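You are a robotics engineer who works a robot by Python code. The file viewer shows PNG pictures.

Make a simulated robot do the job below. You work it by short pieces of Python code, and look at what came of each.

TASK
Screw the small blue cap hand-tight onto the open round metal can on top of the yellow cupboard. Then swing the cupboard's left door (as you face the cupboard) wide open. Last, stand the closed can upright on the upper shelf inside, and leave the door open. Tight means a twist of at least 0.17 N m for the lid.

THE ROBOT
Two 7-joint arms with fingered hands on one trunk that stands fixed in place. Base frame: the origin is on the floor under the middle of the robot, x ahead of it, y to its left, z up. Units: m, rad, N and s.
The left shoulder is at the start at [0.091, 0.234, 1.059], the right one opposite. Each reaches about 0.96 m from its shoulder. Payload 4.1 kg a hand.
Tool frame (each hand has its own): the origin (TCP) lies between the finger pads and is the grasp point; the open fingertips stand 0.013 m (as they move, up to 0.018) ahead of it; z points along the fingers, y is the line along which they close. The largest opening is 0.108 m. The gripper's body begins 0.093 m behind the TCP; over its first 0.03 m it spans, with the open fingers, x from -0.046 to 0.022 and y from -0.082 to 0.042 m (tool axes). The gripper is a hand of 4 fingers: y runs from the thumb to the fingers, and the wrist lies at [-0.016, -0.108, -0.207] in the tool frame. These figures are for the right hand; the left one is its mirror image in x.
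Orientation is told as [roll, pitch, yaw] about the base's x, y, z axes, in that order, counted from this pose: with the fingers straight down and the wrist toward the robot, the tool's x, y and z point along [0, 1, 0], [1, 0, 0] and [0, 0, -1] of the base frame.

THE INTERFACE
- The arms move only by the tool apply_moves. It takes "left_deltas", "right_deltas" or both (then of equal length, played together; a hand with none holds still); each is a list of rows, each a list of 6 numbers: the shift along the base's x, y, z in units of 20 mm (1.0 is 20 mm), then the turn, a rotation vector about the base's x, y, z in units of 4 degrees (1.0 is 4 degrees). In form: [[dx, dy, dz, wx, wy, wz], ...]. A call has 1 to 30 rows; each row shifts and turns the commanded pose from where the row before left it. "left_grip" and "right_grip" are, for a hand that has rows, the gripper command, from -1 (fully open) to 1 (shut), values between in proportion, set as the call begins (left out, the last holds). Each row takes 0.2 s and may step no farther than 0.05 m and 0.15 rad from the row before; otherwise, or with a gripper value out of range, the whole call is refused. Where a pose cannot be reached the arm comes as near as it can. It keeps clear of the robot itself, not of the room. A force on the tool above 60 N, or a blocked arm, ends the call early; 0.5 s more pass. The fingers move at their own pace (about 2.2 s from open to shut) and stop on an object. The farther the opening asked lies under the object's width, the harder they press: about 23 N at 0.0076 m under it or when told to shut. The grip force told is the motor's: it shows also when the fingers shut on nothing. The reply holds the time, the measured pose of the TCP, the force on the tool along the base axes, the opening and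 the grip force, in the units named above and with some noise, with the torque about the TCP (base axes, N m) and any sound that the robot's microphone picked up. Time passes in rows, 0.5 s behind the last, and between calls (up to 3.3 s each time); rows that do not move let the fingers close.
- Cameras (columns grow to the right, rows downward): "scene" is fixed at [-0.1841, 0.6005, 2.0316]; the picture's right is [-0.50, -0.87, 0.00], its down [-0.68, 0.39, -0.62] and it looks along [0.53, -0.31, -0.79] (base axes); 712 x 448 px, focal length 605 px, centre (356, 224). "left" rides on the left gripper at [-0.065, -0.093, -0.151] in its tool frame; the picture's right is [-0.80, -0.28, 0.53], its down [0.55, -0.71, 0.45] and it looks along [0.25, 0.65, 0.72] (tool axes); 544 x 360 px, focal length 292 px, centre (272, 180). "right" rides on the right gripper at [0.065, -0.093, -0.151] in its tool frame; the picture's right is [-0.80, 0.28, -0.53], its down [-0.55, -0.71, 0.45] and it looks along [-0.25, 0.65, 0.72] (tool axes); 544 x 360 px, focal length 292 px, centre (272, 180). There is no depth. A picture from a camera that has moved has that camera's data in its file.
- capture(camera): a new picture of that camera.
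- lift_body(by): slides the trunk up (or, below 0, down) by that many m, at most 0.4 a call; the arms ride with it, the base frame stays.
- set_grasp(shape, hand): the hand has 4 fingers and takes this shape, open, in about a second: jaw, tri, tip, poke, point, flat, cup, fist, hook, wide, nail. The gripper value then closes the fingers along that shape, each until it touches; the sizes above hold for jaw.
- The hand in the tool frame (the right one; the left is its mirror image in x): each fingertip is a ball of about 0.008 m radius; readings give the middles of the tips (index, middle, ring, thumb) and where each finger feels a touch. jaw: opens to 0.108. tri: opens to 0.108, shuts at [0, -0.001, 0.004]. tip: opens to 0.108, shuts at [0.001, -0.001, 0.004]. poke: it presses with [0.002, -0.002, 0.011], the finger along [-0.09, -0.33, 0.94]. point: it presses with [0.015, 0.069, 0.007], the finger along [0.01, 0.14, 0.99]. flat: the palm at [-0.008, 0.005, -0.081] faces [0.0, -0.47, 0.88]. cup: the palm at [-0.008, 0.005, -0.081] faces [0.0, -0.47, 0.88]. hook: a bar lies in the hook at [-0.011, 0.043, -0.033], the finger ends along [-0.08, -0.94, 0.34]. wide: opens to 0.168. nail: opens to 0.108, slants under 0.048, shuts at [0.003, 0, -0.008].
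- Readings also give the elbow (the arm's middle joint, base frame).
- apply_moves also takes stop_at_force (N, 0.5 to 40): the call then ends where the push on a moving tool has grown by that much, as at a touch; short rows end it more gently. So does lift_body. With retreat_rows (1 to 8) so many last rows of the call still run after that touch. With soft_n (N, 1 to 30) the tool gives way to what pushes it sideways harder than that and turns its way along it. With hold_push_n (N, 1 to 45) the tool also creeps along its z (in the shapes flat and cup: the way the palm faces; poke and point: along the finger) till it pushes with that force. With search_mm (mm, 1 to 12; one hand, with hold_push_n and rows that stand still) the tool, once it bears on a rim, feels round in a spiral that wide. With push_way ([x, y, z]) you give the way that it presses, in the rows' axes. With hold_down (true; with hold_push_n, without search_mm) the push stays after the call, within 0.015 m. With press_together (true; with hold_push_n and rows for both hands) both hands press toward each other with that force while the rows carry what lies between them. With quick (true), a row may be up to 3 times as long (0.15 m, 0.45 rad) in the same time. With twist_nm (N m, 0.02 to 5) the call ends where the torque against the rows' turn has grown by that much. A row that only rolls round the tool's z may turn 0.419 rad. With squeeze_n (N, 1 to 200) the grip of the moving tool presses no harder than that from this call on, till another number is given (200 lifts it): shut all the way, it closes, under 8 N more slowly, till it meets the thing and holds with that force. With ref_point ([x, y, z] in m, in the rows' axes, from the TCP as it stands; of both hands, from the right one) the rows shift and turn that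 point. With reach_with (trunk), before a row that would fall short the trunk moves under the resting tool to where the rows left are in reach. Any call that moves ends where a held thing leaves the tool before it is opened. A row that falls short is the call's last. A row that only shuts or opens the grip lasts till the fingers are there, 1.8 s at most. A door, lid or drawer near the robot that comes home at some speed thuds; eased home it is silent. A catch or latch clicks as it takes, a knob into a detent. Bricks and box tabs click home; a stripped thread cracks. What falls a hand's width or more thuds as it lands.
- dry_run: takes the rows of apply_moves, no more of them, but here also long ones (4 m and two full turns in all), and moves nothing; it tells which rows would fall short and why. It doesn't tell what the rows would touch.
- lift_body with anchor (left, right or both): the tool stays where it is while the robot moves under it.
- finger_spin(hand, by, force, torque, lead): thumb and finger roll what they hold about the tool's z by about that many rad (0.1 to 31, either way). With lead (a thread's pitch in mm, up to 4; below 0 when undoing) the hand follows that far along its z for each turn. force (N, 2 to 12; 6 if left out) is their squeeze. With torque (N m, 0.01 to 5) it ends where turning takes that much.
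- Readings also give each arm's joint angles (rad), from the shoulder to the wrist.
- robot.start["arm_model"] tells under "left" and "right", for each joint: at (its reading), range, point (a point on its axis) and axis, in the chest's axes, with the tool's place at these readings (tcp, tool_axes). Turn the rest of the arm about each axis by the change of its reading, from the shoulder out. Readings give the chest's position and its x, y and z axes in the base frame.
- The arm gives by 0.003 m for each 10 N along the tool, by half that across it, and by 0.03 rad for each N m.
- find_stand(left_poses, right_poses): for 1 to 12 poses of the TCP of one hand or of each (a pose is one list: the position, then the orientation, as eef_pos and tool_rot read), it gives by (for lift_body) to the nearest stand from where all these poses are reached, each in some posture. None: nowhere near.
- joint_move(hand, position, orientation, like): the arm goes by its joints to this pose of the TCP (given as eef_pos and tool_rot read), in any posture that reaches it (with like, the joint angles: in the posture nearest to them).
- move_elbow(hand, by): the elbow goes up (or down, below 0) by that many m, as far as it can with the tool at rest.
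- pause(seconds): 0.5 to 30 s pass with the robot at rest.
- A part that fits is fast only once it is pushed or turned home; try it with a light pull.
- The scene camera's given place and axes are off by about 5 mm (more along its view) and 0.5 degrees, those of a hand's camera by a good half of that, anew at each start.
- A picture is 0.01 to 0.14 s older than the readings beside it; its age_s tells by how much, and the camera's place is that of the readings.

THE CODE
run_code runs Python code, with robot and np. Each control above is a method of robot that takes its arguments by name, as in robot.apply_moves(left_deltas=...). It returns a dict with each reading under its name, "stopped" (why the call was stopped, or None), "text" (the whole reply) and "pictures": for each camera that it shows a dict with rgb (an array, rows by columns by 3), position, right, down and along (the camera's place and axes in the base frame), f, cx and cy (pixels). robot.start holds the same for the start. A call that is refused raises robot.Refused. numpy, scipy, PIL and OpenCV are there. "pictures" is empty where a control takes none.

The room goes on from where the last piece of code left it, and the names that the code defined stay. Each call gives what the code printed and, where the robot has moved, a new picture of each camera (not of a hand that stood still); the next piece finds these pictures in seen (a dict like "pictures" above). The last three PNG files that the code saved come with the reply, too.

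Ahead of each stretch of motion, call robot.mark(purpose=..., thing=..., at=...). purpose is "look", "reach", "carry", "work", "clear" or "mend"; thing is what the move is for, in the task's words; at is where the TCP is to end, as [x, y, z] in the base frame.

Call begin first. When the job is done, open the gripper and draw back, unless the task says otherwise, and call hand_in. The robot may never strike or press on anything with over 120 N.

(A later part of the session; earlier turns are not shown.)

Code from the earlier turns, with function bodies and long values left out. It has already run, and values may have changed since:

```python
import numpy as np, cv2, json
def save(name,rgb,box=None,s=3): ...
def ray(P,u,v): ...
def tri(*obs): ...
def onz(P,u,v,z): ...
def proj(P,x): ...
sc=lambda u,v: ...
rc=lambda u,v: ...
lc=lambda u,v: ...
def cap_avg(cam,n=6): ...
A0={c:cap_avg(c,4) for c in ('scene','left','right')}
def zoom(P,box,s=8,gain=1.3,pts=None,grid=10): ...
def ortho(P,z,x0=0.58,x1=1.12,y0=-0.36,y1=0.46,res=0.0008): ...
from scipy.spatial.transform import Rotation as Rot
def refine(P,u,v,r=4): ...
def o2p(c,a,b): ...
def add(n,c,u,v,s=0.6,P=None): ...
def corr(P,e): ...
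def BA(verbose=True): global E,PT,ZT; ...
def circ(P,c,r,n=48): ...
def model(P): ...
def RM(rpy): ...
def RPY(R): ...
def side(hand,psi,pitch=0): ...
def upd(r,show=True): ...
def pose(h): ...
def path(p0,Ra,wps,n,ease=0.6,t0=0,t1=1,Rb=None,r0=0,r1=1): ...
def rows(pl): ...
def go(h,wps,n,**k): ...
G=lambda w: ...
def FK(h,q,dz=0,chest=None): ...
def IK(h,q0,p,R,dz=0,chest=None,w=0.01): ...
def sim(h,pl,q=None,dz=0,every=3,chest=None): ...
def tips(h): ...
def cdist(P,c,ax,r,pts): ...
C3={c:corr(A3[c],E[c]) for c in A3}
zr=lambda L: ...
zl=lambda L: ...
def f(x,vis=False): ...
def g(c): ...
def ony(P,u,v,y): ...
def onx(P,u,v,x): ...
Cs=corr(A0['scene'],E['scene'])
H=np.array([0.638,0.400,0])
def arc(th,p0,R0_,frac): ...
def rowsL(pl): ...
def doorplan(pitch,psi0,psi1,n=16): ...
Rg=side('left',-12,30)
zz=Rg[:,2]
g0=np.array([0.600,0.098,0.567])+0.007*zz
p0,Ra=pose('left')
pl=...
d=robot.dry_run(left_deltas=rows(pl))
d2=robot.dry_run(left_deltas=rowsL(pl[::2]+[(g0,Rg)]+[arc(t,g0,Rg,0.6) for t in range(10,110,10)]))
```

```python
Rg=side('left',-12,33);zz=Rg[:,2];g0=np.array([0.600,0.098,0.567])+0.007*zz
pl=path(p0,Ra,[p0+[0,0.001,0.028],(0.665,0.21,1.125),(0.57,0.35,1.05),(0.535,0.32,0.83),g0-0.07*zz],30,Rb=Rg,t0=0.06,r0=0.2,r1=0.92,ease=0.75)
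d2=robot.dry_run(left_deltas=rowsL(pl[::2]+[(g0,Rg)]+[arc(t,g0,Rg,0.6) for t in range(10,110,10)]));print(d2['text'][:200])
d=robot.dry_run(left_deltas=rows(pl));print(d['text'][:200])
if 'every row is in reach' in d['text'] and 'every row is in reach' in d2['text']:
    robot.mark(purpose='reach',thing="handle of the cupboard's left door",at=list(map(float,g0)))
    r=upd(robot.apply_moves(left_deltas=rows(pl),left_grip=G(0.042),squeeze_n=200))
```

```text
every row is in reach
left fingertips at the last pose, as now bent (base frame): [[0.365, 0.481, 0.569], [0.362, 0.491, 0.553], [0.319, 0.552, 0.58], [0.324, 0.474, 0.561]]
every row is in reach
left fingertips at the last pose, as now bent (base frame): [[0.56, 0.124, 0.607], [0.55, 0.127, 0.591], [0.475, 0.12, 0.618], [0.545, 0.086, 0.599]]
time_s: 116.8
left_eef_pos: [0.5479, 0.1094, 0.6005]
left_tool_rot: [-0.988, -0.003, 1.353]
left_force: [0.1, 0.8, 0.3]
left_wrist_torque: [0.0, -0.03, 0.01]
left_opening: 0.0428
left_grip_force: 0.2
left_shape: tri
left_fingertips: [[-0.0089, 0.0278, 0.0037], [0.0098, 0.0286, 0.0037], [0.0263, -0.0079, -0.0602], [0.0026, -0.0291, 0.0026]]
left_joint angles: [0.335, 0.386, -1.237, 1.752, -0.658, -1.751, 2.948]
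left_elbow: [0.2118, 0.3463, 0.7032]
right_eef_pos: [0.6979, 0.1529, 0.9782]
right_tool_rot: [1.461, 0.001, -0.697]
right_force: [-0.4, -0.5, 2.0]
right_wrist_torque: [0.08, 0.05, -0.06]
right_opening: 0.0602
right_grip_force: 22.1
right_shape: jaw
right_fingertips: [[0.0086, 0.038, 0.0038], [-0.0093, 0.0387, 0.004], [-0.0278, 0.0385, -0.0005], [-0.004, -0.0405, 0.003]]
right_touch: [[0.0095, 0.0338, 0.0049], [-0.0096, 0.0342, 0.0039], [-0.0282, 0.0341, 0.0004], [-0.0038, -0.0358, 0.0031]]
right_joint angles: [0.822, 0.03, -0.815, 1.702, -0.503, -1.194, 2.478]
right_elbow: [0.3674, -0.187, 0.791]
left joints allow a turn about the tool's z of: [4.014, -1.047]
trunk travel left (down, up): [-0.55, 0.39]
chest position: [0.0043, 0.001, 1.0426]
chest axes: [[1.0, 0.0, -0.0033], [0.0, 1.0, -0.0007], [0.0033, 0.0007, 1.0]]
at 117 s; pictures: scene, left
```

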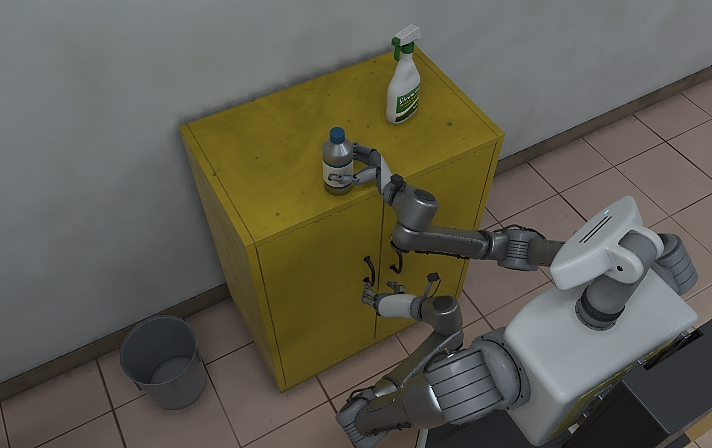

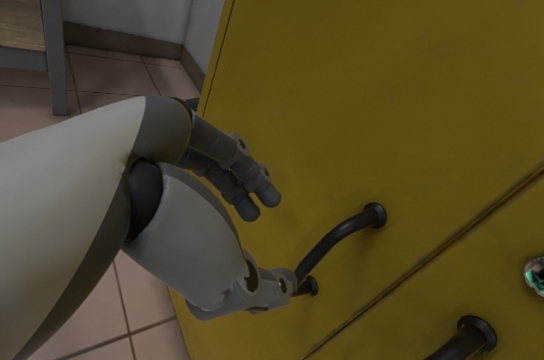

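```python
A5={c:cap_avg(c,3) for c in ('left','scene')}
C5={c:corr(A5[c],E[c]) for c in A5}
bar=[ony(Cs,u,v,0.0977) for u,v in((367.2,258.6),(369.5,263),(372,268),(373.3,273),(373.4,278),(373,282),(371.8,285),(369.5,283.5),(366.2,280))]
zoom(C5['left'],(260,180,544,360),4,2.2,pts=[proj(C5['left'],b) for b in bar]+[proj(C5['left'],PT['lock'])]+[proj(C5['left'],[0.638,0.052,z]) for z in np.arange(0.4,0.75,0.02)]).save('a.png')
zoom(C5['scene'],(220,210,340,410),5,2.0,pts=[proj(C5['scene'],[0.638,0.401,z]) for z in np.arange(0.06,0.9,0.05)]).save('b.png')
print(onx(C5['left'],375,215,0.637),onx(C5['left'],309,286,0.637),onx(C5['left'],235,0,0.637),onx(C5['left'],203,112,0.637))
```

```text
[0.637  0.0987 0.6105] [0.637  0.0995 0.4967] [0.637  0.399  0.6601] [0.637  0.4045 0.4958]
at 117 s; pictures: a.png, b.png
```

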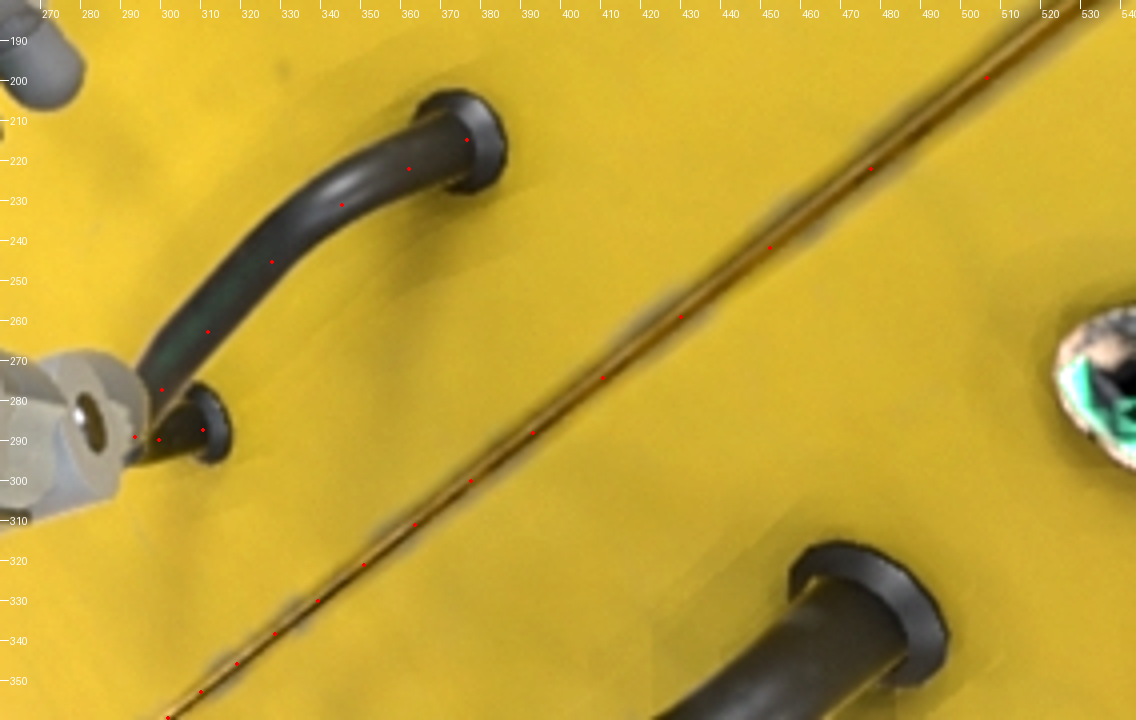

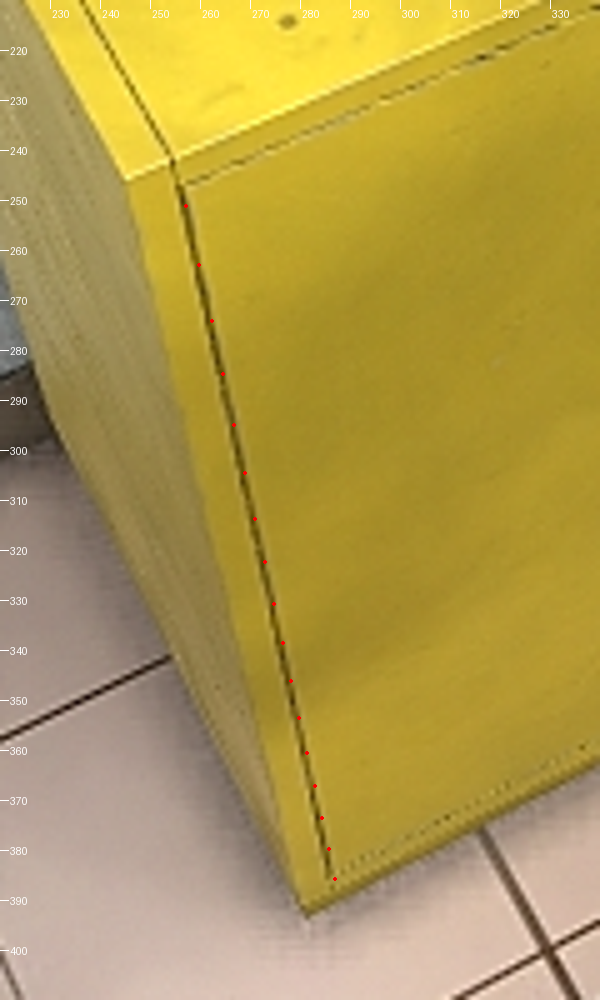

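```python
g0=np.array([0.600,0.099,0.567])+0.007*zz
r=upd(robot.apply_moves(left_deltas=go('left',[g0],7,Rb=Rg)),False);print(r['stopped'],r['left_eef_pos'],r['left_force'],r.get('left_touch'))
if np.linalg.norm(r['left_force'])<4:
    r=upd(robot.apply_moves(left_deltas=[[0]*6],left_grip=1))
```

```text
None [0.6053, 0.0967, 0.5644] [-0.4, -0.3, -0.1] None
time_s: 120.6
left_eef_pos: [0.6067, 0.096, 0.5634]
left_tool_rot: [-0.994, 0.0, 1.364]
left_force: [2.1, 0.5, -0.3]
left_mean force: [0.42, 0.27, 0.15]
left_wrist_torque: [-0.02, -0.02, 0.01]
left_opening: 0.0001
left_grip_force: 16.0
left_shape: tri
left_fingertips: [[-0.0087, 0.0033, 0.0041], [0.0082, 0.0059, 0.0038], [0.0269, -0.008, -0.0605], [-0.0007, -0.0084, 0.0032]]
left_touch: [[-0.0101, 0.0033, -0.0132], [0.0124, 0.0022, 0.0015], -, [-0.0005, -0.0059, -0.0059]]
left_joint angles: [0.279, 0.215, -1.007, 1.466, -0.782, -1.484, 2.883]
left_elbow: [0.1982, 0.2896, 0.6853]
right_eef_pos: [0.6979, 0.1527, 0.9781]
right_tool_rot: [1.461, 0.001, -0.697]
right_force: [-0.4, -0.3, 1.1]
right_mean force: [-0.08, -0.25, 1.25]
right_wrist_torque: [0.06, 0.07, -0.02]
right_opening: 0.0604
right_grip_force: 22.7
right_shape: jaw
right_fingertips: [[0.0086, 0.038, 0.0038], [-0.0101, 0.0388, 0.0048], [-0.0266, 0.0391, -0.0007], [-0.004, -0.0405, 0.003]]
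right_touch: [[0.0087, 0.0343, 0.0042], [-0.0097, 0.0339, 0.0044], [-0.0271, 0.0345, 0.0], [-0.0037, -0.0357, 0.0028]]
right_joint angles: [0.824, 0.03, -0.815, 1.703, -0.501, -1.196, 2.477]
right_elbow: [0.3677, -0.1845, 0.7922]
left joints allow a turn about the tool's z of: [4.189, -0.873]
trunk travel left (down, up): [-0.55, 0.39]
chest position: [0.0041, 0.0006, 1.0426]
chest axes: [[1.0, 0.0, -0.0035], [0.0, 1.0, -0.0006], [0.0035, 0.0006, 1.0]]
at 121 s; pictures: scene, left
```

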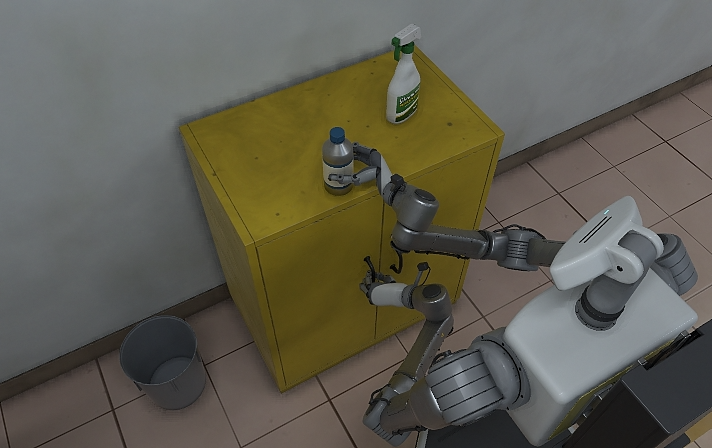

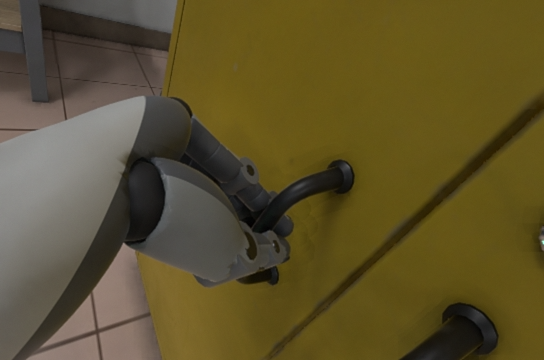

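```python
pg,Rg0=pose('left');b0=np.array([0.600,0.099,pg[2]]);H=np.array([0.640,0.398,pg[2]])
def arc2(th,frac=0.6):
    Q=Rot.from_rotvec([0,0,-np.radians(th)]).as_matrix();Q2=Rot.from_rotvec([0,0,-np.radians(th*frac)]).as_matrix()
    return H+Q@(b0-H)+Q2@(pg-b0),Q2@Rg0
ths=[0,0.6,1.6,3,5,7.5,10.5,14,18,22,26,30,34,38,41.5,44,45]
pl=[arc2(t) for t in ths]
robot.mark(purpose='work',thing="swing the cupboard's left door wide open",at=list(map(float,arc2(100)[0])))
r=upd(robot.apply_moves(left_deltas=rows(pl),soft_n=6))
print('planned',pl[-1][0],RPY(pl[-1][1]))
```

```text
time_s: 124.3
left_eef_pos: [0.4034, 0.209, 0.5638]
left_tool_rot: [-0.99, 0.0, 0.894]
left_force: [1.1, 0.5, 0.3]
left_wrist_torque: [-0.02, -0.03, 0.04]
left_opening: 0.0001
left_grip_force: 11.8
left_shape: tri
left_fingertips: [[-0.0108, 0.0038, 0.0048], [0.0106, -0.0045, -0.0004], [0.0271, -0.0036, -0.0706], [-0.0023, -0.0027, 0.0023]]
left_touch: [[-0.01, 0.0062, -0.027], -, -, [-0.001, -0.0038, -0.0216]]
left_joint angles: [-0.155, 0.848, -1.087, 1.981, -1.035, -1.044, 3.007]
left_elbow: [0.0289, 0.5047, 0.7706]
right_eef_pos: [0.6978, 0.1528, 0.9782]
right_tool_rot: [1.459, -0.001, -0.697]
right_force: [0.6, -1.1, 1.8]
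right_wrist_torque: [0.04, 0.08, 0.01]
right_opening: 0.0604
right_grip_force: 21.8
right_shape: jaw
right_fingertips: [[0.0086, 0.038, 0.0038], [-0.0101, 0.0388, 0.0048], [-0.0276, 0.0389, 0.001], [-0.004, -0.0405, 0.003]]
right_touch: [[0.0093, 0.0337, 0.0049], [-0.0105, 0.0337, 0.004], [-0.028, 0.0343, -0.0001], [-0.0041, -0.0356, 0.0029]]
right_joint angles: [0.822, 0.031, -0.815, 1.703, -0.501, -1.194, 2.477]
right_elbow: [0.3687, -0.1868, 0.7891]
left joints allow a turn about the tool's z of: [0.349, -2.094]
trunk travel left (down, up): [-0.55, 0.39]
chest position: [0.0024, 0.0023, 1.0429]
chest axes: [[1.0, 0.0, -0.0025], [0.0, 1.0, -0.0014], [0.0025, 0.0014, 1.0]]
planned [0.40489857 0.20914459 0.5634    ] [-0.994      0.         0.8927611]
at 124 s; pictures: scene, left
```

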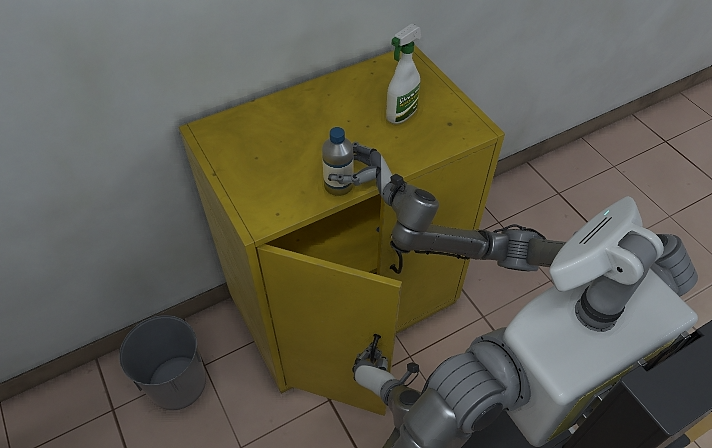

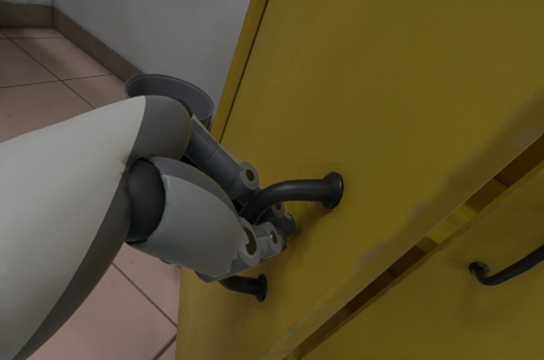

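```python
A6=cap_avg('scene',3);C6=corr(A6,E['scene'])
zoom(C6,(240,190,420,320),6,2.0).save('a.png')
pg1,Rg1=pose('left');b1=pg1+Rg1@np.array([0,0,-0.024]);b1[2]=pg1[2];print('bar',b1,np.linalg.norm((b1-H)[:2]),np.linalg.norm((b0-H)[:2]))
def angle(b): 
    u=(b0-H)[:2];v=(b-H)[:2];return -np.degrees(np.arctan2(u[0]*v[1]-u[1]*v[0],u@v))
print('angle',angle(b1))
def arc3(th,frac=0.85):
    Q=Rot.from_rotvec([0,0,-np.radians(th)]).as_matrix();Q2=Rot.from_rotvec([0,0,-np.radians(th*frac)]).as_matrix()
    return H+Q@(b1-H)+Q2@(pg1-b1),Q2@Rg1
pl=[arc3(t) for t in range(0,60,4)]
e,Re=pl[-1];pl2=pl+[(e-Re[:,2]*0.04*i,Re) for i in (1,2,3)]
print(robot.dry_run(left_deltas=rowsL(pl2))['text']);sim('left',pl2,every=3)
```

```text
bar [0.38775796 0.22156645 0.5638    ] 0.30782275174571466 0.301663720059274
angle 47.408953642732726
every row is in reach
left fingertips at the last pose, as now bent (base frame): [[0.353, 0.579, 0.636], [0.343, 0.594, 0.621], [0.34, 0.662, 0.646], [0.345, 0.586, 0.631]]
0 [0.403 0.209 0.564] q [-0.17  0.84 -1.07  1.97 -1.04 -1.03  3.  ] el [0.02 0.5  0.77] wr [0.19 0.24 0.66] err 0.000
3 [0.37  0.263 0.564] q [-0.53  0.77 -0.53  1.93 -1.25 -0.39  3.  ] el [-0.1   0.48  0.79] wr [0.17 0.33 0.66] err 0.000
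6 [0.348 0.322 0.564] q [-0.67  0.51 -0.05  1.82 -1.2   0.3   2.73] el [-0.15  0.41  0.77] wr [0.16 0.42 0.66] err 0.000
9 [0.339 0.385 0.564] q [-0.62  0.6   0.07  1.66 -1.04  0.62  2.58] el [-0.13  0.44  0.78] wr [0.17 0.52 0.66] err 0.000
12 [0.344 0.448 0.564] q [-0.5   0.72  0.11  1.42 -0.92  0.9   2.46] el [-0.08  0.48  0.79] wr [0.2  0.61 0.66] err 0.000
15 [0.352 0.522 0.586] q [-0.37  0.85  0.11  1.16 -0.84  1.16  2.38] el [-0.03  0.53  0.81] wr [0.23 0.7  0.69] err 0.000
17 [0.348 0.589 0.63 ] q [-0.34  0.96  0.15  1.01 -0.77  1.3   2.37] el [-0.01  0.55  0.84] wr [0.23 0.76 0.73] err 0.000
at 124 s; pictures: scene, a.png
```

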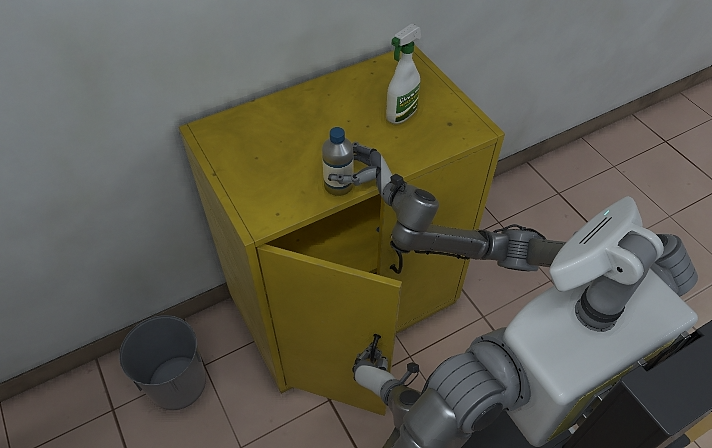

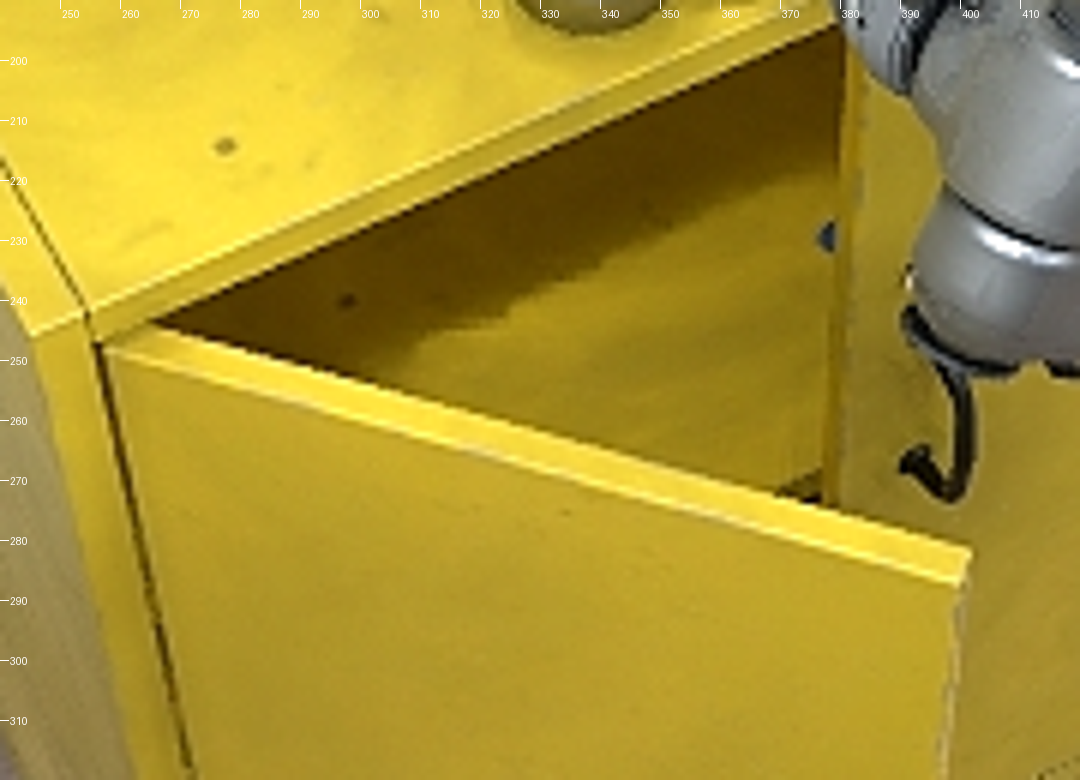

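```python
a=onz(C6,257.3,247.7,0.872);b=onz(C6,400.2,287.3,0.872);print(a,b,np.degrees(np.arctan2(-(b-a)[0],-(b-a)[1])))
ths=[0,1.5,4,7.5,11.5,16,20.5,25,29,33,36,38]
r=upd(robot.apply_moves(left_deltas=rows([arc3(t) for t in ths]),soft_n=6),False)
print(r['stopped'],r['left_eef_pos'],r['left_force'],r.get('left_touch'),arc3(38)[0])
if r['stopped'] is None and np.linalg.norm(r['left_force'])<7:
    r=upd(robot.apply_moves(left_deltas=rows([arc3(t) for t in range(38,56,2)]),stop_at_force=6))
```

```text
[0.6387 0.3988 0.872 ] [0.3831 0.1646 0.872 ] 47.501736168690776
None [0.3393, 0.3963, 0.5642] [-1.2, 1.1, 0.0] [None, [0.011, 0.0055, -0.0143], None, [-0.0009, -0.0046, -0.0234]] [0.33911393 0.39528387 0.5638    ]
time_s: 130.9
left_eef_pos: [0.3523, 0.4781, 0.5648]
left_tool_rot: [-0.992, -0.006, 0.098]
left_force: [0.3, 0.2, 0.0]
left_wrist_torque: [-0.01, -0.04, 0.01]
left_opening: 0.0001
left_grip_force: 16.3
left_shape: tri
left_fingertips: [[-0.0115, 0.0051, 0.0058], [0.0105, -0.0081, -0.001], [0.0266, -0.0039, -0.071], [-0.0028, 0.0012, 0.0007]]
left_touch: [[-0.0088, 0.0052, -0.0297], [0.0105, 0.0063, -0.0167], -, [-0.0008, -0.0044, -0.025]]
left_joint angles: [-0.421, 0.759, 0.124, 1.276, -0.913, 1.056, 2.407]
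left_elbow: [-0.0493, 0.5029, 0.785]
right_eef_pos: [0.6978, 0.1531, 0.978]
right_tool_rot: [1.461, 0.001, -0.697]
right_force: [0.3, 0.9, 1.6]
right_wrist_torque: [0.1, 0.09, -0.01]
right_opening: 0.0596
right_grip_force: 22.7
right_shape: jaw
right_fingertips: [[0.0086, 0.038, 0.0038], [-0.0088, 0.0388, 0.0039], [-0.0271, 0.0393, -0.0004], [-0.004, -0.0405, 0.003]]
right_touch: [[0.009, 0.033, 0.0039], [-0.009, 0.0343, 0.0039], [-0.0268, 0.0338, -0.0019], [-0.0036, -0.0362, 0.0033]]
right_joint angles: [0.82, 0.031, -0.813, 1.703, -0.499, -1.192, 2.477]
right_elbow: [0.3668, -0.1845, 0.7904]
left joints allow a turn about the tool's z of: [1.222, -0.873]
trunk travel left (down, up): [-0.55, 0.39]
chest position: [0.0025, 0.0019, 1.0423]
chest axes: [[1.0, 0.0, -0.0023], [0.0, 1.0, -0.0024], [0.0023, 0.0024, 1.0]]
at 131 s; pictures: scene, left
```

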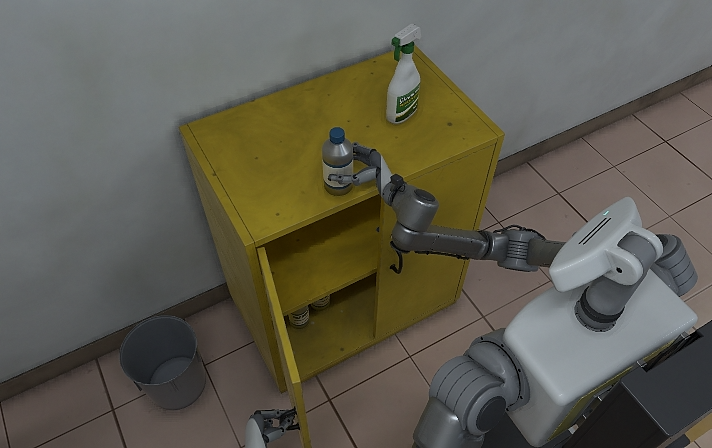

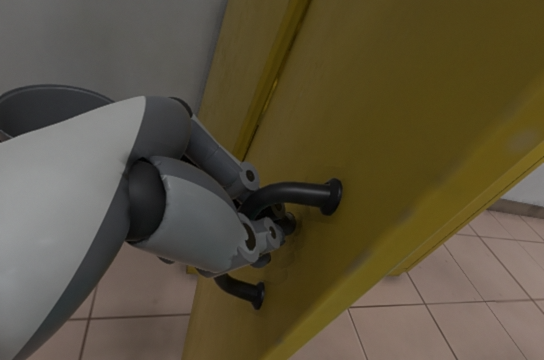

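```python
A7=cap_avg('scene',4);C7=corr(A7,E['scene'])
zoom(C7,(240,190,410,400),5,2.4).save('a.png')
```

```text
at 131 s; pictures: a.png
```

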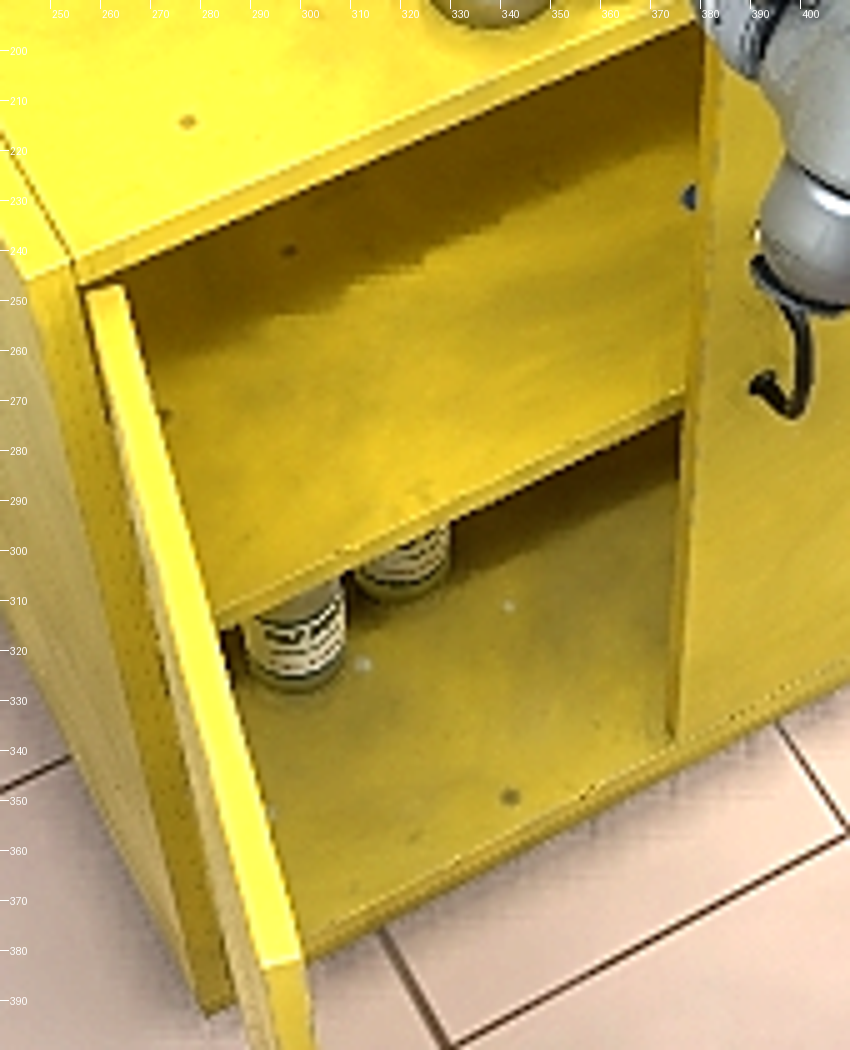

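```python
for xx in (0.66,0.67,0.68,0.70): print(xx,onx(C7,376.5,268,xx),onx(C7,284,312.4,xx),onx(C7,376,272,xx))
a=onz(C7,257.6,247.9,0.872);b=onz(C7,293,383,0.872);print('door angle',np.degrees(np.arctan2(-(b-a)[0],-(b-a)[1])),b)
print('visible to',onz(C7,320,219,0.47),onz(C7,378,195,0.47))
for psi in (30,40,50):
  print(psi,robot.find_stand(right_poses=[[0.55,0.17,0.60,*RPY(side('right',psi,6.3))],[0.77,0.22,0.55,*RPY(side('right',psi,6.3))]])['text'])
```

```text
0.66 [0.66   0.0493 0.4966] [0.66   0.358  0.4951] [0.66   0.0503 0.4752]
0.67 [0.67   0.0427 0.4784] [0.67   0.3551 0.4769] [0.67   0.0438 0.4567]
0.68 [0.68   0.0362 0.4602] [0.68   0.3522 0.4587] [0.68   0.0373 0.4383]
0.7 [0.7    0.0231 0.4239] [0.7    0.3464 0.4224] [0.7    0.0242 0.4015]
door angle 102.04515934170439 [0.2985 0.4708 0.872 ]
visible to [0.9296 0.1034 0.47  ] [ 0.925  -0.1143  0.47  ]
30 by: -0.5
40 by: -0.4
50 by: -0.4
at 131 s; pictures: scene
```

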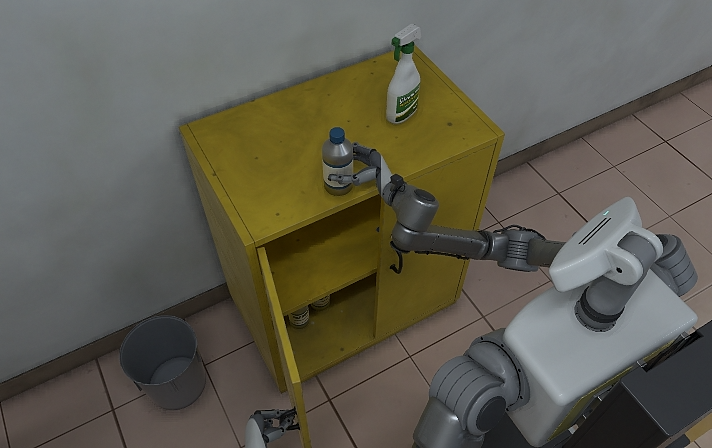

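```python
pL,RL=pose('left');zL=RL[:,2];pR,RR=pose('right')
pre=[(pL-zL*s,RL) for s in (0,0,0.001,0.003,0.006,0.010)]
plL=pre+path(pre[-1][0],RL,[pL-zL*0.09,(0.335,0.635,0.76)],13,ease=0.7)[1:]
Rn=Rot.from_rotvec([0,0,np.radians(-6)]).as_matrix()@RR
plR=path(pR,RR,[pR+[-0.008,0,0.018],(0.63,0.165,1.004),(0.53,0.19,1.002)],18,Rb=Rn,r0=0.25,ease=0.85)
print(np.round([p for p,_ in plR],3))
d=robot.dry_run(left_deltas=rows(plL),right_deltas=rows(plR));print(d['text'])
if 'every row is in reach' in d['text']:
    robot.mark(purpose='carry',thing='closed can to the upper shelf (the left hand lets go of the door)',at=[0.765,0.24,0.558])
    r=upd(robot.apply_moves(left_deltas=rows(plL),right_deltas=rows(plR),left_grip=G(0.045)))
```

```text
[[0.698 0.153 0.978]
 [0.697 0.153 0.981]
 [0.695 0.153 0.986]
 [0.692 0.153 0.993]
 [0.686 0.154 1.   ]
 [0.677 0.155 1.004]
 [0.665 0.157 1.006]
 [0.65  0.16  1.006]
 [0.634 0.164 1.004]
 [0.618 0.168 1.003]
 [0.603 0.171 1.002]
 [0.589 0.175 1.001]
 [0.576 0.178 1.001]
 [0.564 0.181 1.001]
 [0.553 0.184 1.001]
 [0.545 0.186 1.002]
 [0.538 0.188 1.002]
 [0.533 0.189 1.002]
 [0.53  0.19  1.002]]
every row is in reach
left fingertips at the last pose, as now bent (base frame): [[0.34, 0.625, 0.766], [0.324, 0.641, 0.751], [0.323, 0.709, 0.775], [0.335, 0.633, 0.761]]
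right fingertips at the last pose, as now bent (base frame): [[0.559, 0.166, 1.011], [0.558, 0.164, 0.993], [0.554, 0.16, 0.975], [0.502, 0.221, 0.997]]
time_s: 135.7
left_eef_pos: [0.3337, 0.635, 0.7583]
left_tool_rot: [-0.994, -0.005, 0.09]
left_force: [-0.7, 1.1, 0.1]
left_wrist_torque: [-0.02, 0.0, 0.01]
left_opening: 0.0445
left_grip_force: 0.0
left_shape: tri
left_fingertips: [[-0.0095, 0.0301, 0.0055], [0.0092, 0.0299, 0.0035], [0.0265, -0.0085, -0.0604], [0.0026, -0.0315, 0.0031]]
left_joint angles: [-0.51, 1.119, 0.361, 1.147, -0.684, 1.356, 2.543]
left_elbow: [-0.0389, 0.5838, 0.9003]
right_eef_pos: [0.5292, 0.1901, 1.0016]
right_tool_rot: [1.456, -0.006, -0.804]
right_force: [-0.5, -0.1, -3.8]
right_wrist_torque: [0.03, 0.01, 0.0]
right_opening: 0.0596
right_grip_force: 22.0
right_shape: jaw
right_fingertips: [[0.0086, 0.038, 0.0038], [-0.0098, 0.0387, 0.0032], [-0.0269, 0.0397, -0.0003], [-0.004, -0.0405, 0.003]]
right_touch: [[0.0084, 0.033, 0.0043], [-0.0101, 0.0339, 0.0037], [-0.0265, 0.034, 0.0], [-0.0039, -0.0365, 0.0028]]
right_joint angles: [0.988, -0.023, -1.196, 1.981, -0.578, -1.862, 2.658]
right_elbow: [0.3914, -0.1472, 0.8319]
left joints allow a turn about the tool's z of: [0.873, -0.698]
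right joints allow a turn about the tool's z of: [0.524, -4.538]
trunk travel left (down, up): [-0.55, 0.39]
chest position: [0.0019, 0.0033, 1.0424]
chest axes: [[1.0, 0.0, -0.0024], [0.0, 1.0, -0.0033], [0.0024, 0.0033, 1.0]]
at 136 s; pictures: scene, right, left
```

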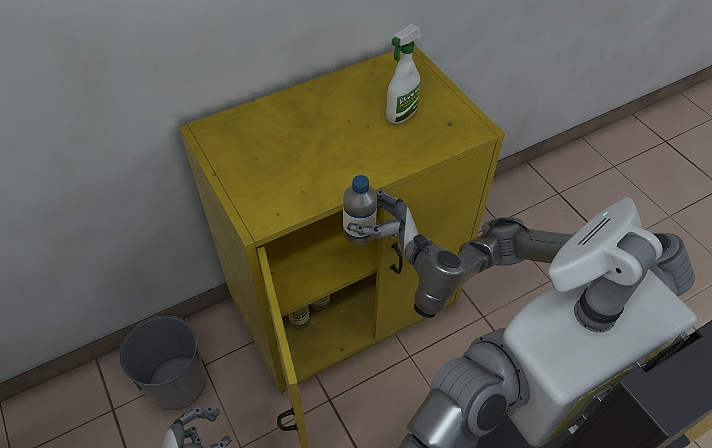

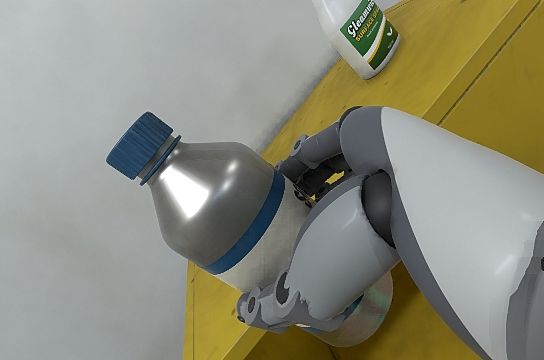

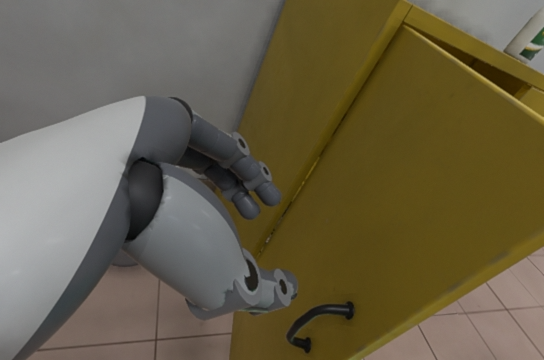

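```python
r=upd(robot.lift_body(by=-0.4))
A8={c:cap_avg(c,3) for c in ('right','scene')};C8={c:corr(A8[c],E[c]) for c in A8}
edge=[[0.668,y,0.481] for y in np.arange(0.0,0.41,0.02)]
zoom(C8['right'],(0,0,544,360),2,2.2,pts=[proj(C8['right'],p) for p in edge],grid=40).save('a.png')
```

```text
time_s: 141.2
left_eef_pos: [0.3337, 0.6338, 0.3598]
left_tool_rot: [-0.994, -0.005, 0.09]
left_force: [0.7, -0.6, -0.4]
left_wrist_torque: [0.02, 0.02, -0.02]
left_opening: 0.0445
left_grip_force: 0.1
left_shape: tri
left_fingertips: [[-0.0095, 0.0301, 0.0055], [0.0092, 0.0299, 0.0035], [0.0265, -0.0085, -0.0604], [0.0026, -0.0315, 0.0031]]
left_joint angles: [-0.501, 1.112, 0.367, 1.138, -0.696, 1.365, 2.545]
left_elbow: [-0.0362, 0.5801, 0.5062]
right_eef_pos: [0.53, 0.1893, 0.6009]
right_tool_rot: [1.458, -0.006, -0.804]
right_force: [-0.1, 0.3, -4.0]
right_wrist_torque: [0.0, -0.05, 0.0]
right_opening: 0.0596
right_grip_force: 22.0
right_shape: jaw
right_fingertips: [[0.0086, 0.038, 0.0038], [-0.0098, 0.0387, 0.0032], [-0.0269, 0.0397, -0.0003], [-0.004, -0.0405, 0.003]]
right_touch: [[0.0085, 0.033, 0.004], [-0.0101, 0.0344, 0.005], [-0.0264, 0.0338, -0.0003], [-0.0048, -0.0358, 0.0029]]
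right_joint angles: [0.991, -0.021, -1.201, 1.976, -0.574, -1.862, 2.669]
right_elbow: [0.3929, -0.1491, 0.4341]
trunk travel left (down, up): [-0.15, 0.79]
chest position: [0.0021, 0.0023, 0.6432]
chest axes: [[1.0, 0.0, -0.0024], [0.0, 1.0, -0.0032], [0.0024, 0.0032, 1.0]]
at 141 s; pictures: scene, right, left, a.png
```

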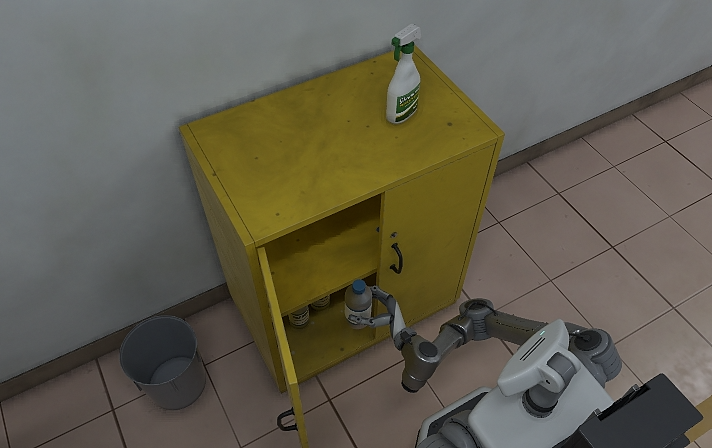

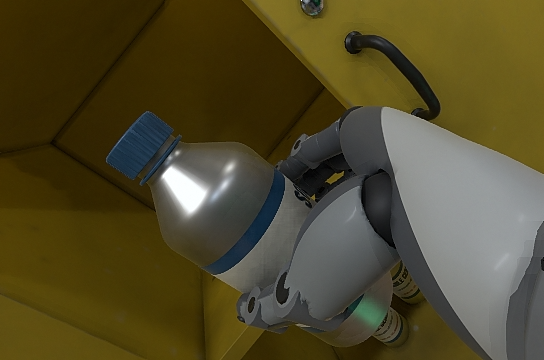

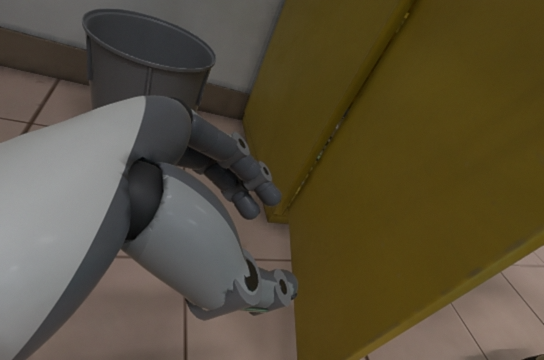

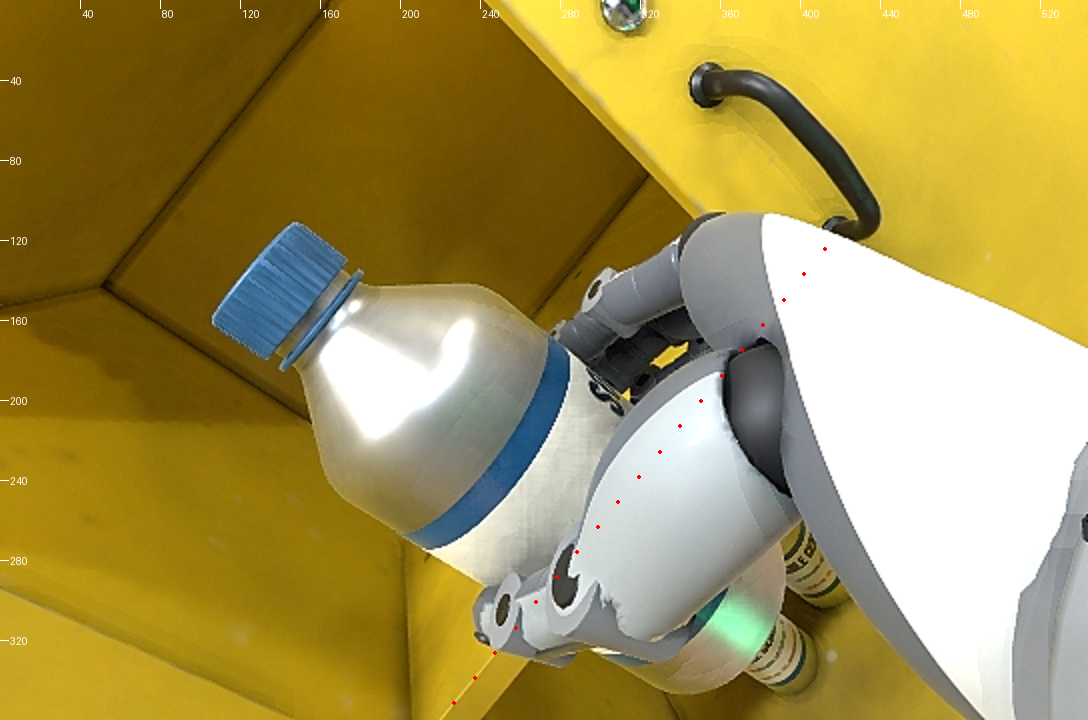

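```python
pR,RR=pose('right');Rn=side('right',42,6.3)
pl=path(pR,RR,[(0.65,0.222,0.595),(0.745,0.239,0.584),(0.765,0.24,0.569)],14,Rb=Rn,ease=0.9)
sim('right',pl,dz=-0.4,every=4)
d=robot.dry_run(right_deltas=rows(pl)+[[0,0,-0.9,0,0,0]]);print(d['text'])
if 'every row is in reach' in d['text']:
    r=upd(robot.apply_moves(right_deltas=rows(pl)),False);print(r['stopped'],r['right_eef_pos'],r['right_force'])
    if r['stopped'] is None:
        r=upd(robot.apply_moves(right_deltas=[[0,0,-0.1,0,0,0]]*10,stop_at_force=4.5))
```

```text
0 [0.53  0.189 0.601] q [ 0.99 -0.02 -1.2   1.96 -0.57 -1.85  2.67] el [ 0.39 -0.15  0.43] wr [0.31 0.12 0.61] err 0.000
4 [0.578 0.203 0.597] q [ 1.02 -0.01 -1.16  1.83 -0.52 -1.73  2.72] el [ 0.4  -0.15  0.44] wr [0.35 0.14 0.6 ] err 0.000
8 [0.675 0.228 0.596] q [ 1.11 -0.01 -1.08  1.53 -0.44 -1.5   2.82] el [ 0.41 -0.14  0.47] wr [0.45 0.17 0.6 ] err 0.000
12 [0.753 0.239 0.579] q [ 1.19 -0.03 -1.07  1.23 -0.41 -1.28  2.92] el [ 0.42 -0.13  0.5 ] wr [0.53 0.18 0.59] err 0.000
14 [0.765 0.24  0.569] q [ 1.19 -0.04 -1.08  1.17 -0.41 -1.24  2.95] el [ 0.42 -0.12  0.5 ] wr [0.54 0.18 0.58] err 0.000
every row is in reach
right fingertips at the last pose, as now bent (base frame): [[0.793, 0.216, 0.56], [0.793, 0.214, 0.541], [0.789, 0.209, 0.525], [0.739, 0.273, 0.548]]
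None [0.7629, 0.2404, 0.5705] [0.8, -0.6, -4.0]
time_s: 146.5
left_eef_pos: [0.3331, 0.6346, 0.3588]
left_tool_rot: [-0.995, -0.006, 0.089]
left_force: [-0.1, 0.8, 0.2]
left_wrist_torque: [-0.02, -0.02, 0.04]
left_opening: 0.0445
left_grip_force: 0.0
left_shape: tri
left_fingertips: [[-0.0095, 0.0301, 0.0055], [0.0092, 0.0299, 0.0035], [0.0265, -0.0085, -0.0604], [0.0026, -0.0315, 0.0031]]
left_joint angles: [-0.501, 1.112, 0.367, 1.138, -0.698, 1.365, 2.545]
left_elbow: [-0.0352, 0.5835, 0.5035]
right_eef_pos: [0.7645, 0.2418, 0.5615]
right_tool_rot: [1.462, 0.0, -0.832]
right_force: [-0.2, 0.8, -2.0]
right_wrist_torque: [0.04, 0.06, -0.02]
right_opening: 0.06
right_grip_force: 21.6
right_shape: jaw
right_fingertips: [[0.0086, 0.038, 0.0038], [-0.0091, 0.0389, 0.0044], [-0.0269, 0.0397, -0.0003], [-0.004, -0.0405, 0.003]]
right_touch: [[0.0089, 0.0324, 0.0041], [-0.0092, 0.0338, 0.0046], [-0.0266, 0.0334, 0.0004], [-0.0045, -0.0365, 0.0036]]
right_joint angles: [1.185, -0.023, -1.107, 1.187, -0.408, -1.243, 2.978]
right_elbow: [0.4218, -0.1284, 0.4969]
right joints allow a turn about the tool's z of: [0.873, -3.84]
trunk travel left (down, up): [-0.151, 0.789]
chest position: [0.0024, 0.0024, 0.6435]
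chest axes: [[1.0, 0.0, -0.0029], [0.0, 1.0, -0.0034], [0.0029, 0.0034, 1.0]]
stopped in row 7 (right hand): the force on the tool changed by as much as was asked; the commanded pose now lies on the row's line, as far along as the tool got
at 146 s; pictures: scene, right
```

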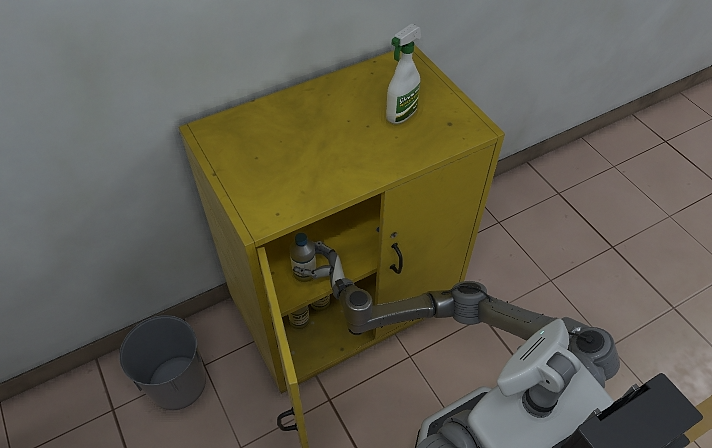

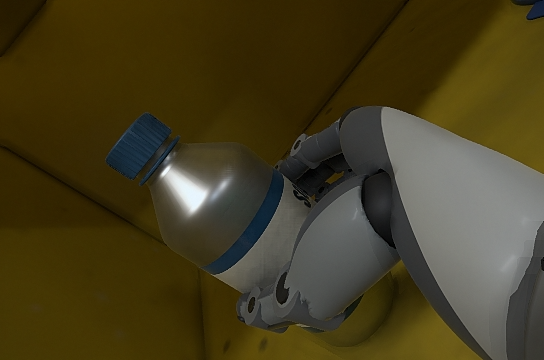

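```python
robot.mark(purpose='clear',thing='closed can on the upper shelf',at=[0.54,0.18,0.6])
r=upd(robot.apply_moves(right_deltas=[[0,0,-0.04,0,0,0]]+[[0]*6]*3,right_grip=-1),False)
print(r['right_opening'],r['right_force'],r.get('right_touch'))
pR,RR=pose('right');zR=RR[:,2]
pl=path(pR,RR,[pR-0.035*zR,pR-0.07*zR+[-0.008,0.004,0],(0.62,0.185,0.585),(0.54,0.18,0.6)],14,ease=0.9)
d=robot.dry_run(right_deltas=rows(pl));print(d['text'])
if 'every row is in reach' in d['text'] and r['right_opening']>0.09:
    r=upd(robot.apply_moves(right_deltas=rows(pl)))
    A9={c:cap_avg(c,3) for c in ('scene','right')}
    zoom(A9['scene'],(240,190,410,400),5,2.2).save('a.png');zoom(A9['right'],(0,0,544,360),2,2.4,grid=40).save('b.png')
```

```text
0.105 [0.9, -0.2, -0.3] None
every row is in reach
right fingertips at the last pose, as now bent (base frame): [[0.586, 0.139, 0.609], [0.585, 0.137, 0.591], [0.58, 0.133, 0.573], [0.5, 0.227, 0.593]]
time_s: 152.3
left_eef_pos: [0.3331, 0.6345, 0.3589]
left_tool_rot: [-0.995, -0.006, 0.089]
left_force: [1.0, 0.0, 0.3]
left_wrist_torque: [0.02, 0.02, -0.06]
left_opening: 0.0445
left_grip_force: 0.0
left_shape: tri
left_fingertips: [[-0.0095, 0.0301, 0.0055], [0.0092, 0.0299, 0.0035], [0.0265, -0.0085, -0.0604], [0.0026, -0.0315, 0.0031]]
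left_joint angles: [-0.499, 1.112, 0.365, 1.136, -0.698, 1.365, 2.543]
left_elbow: [-0.0352, 0.5835, 0.5035]
right_eef_pos: [0.5417, 0.1806, 0.5993]
right_tool_rot: [1.462, -0.002, -0.832]
right_force: [-0.3, 0.2, -0.1]
right_wrist_torque: [-0.01, -0.02, -0.06]
right_opening: 0.105
right_grip_force: 0.0
right_shape: jaw
right_fingertips: [[0.0083, 0.0616, 0.0034], [-0.0094, 0.0616, 0.0037], [-0.0273, 0.0617, -0.0002], [-0.0078, -0.0618, 0.0022]]
right_joint angles: [0.948, -0.028, -1.164, 1.957, -0.614, -1.829, 2.635]
right_elbow: [0.3836, -0.151, 0.4217]
right joints allow a turn about the tool's z of: [0.524, -4.538]
trunk travel left (down, up): [-0.151, 0.789]
chest position: [0.0019, 0.0022, 0.6437]
chest axes: [[1.0, 0.0, -0.0021], [0.0, 1.0, -0.0031], [0.0021, 0.0031, 1.0]]
at 152 s; pictures: scene, right, a.png, b.png
```

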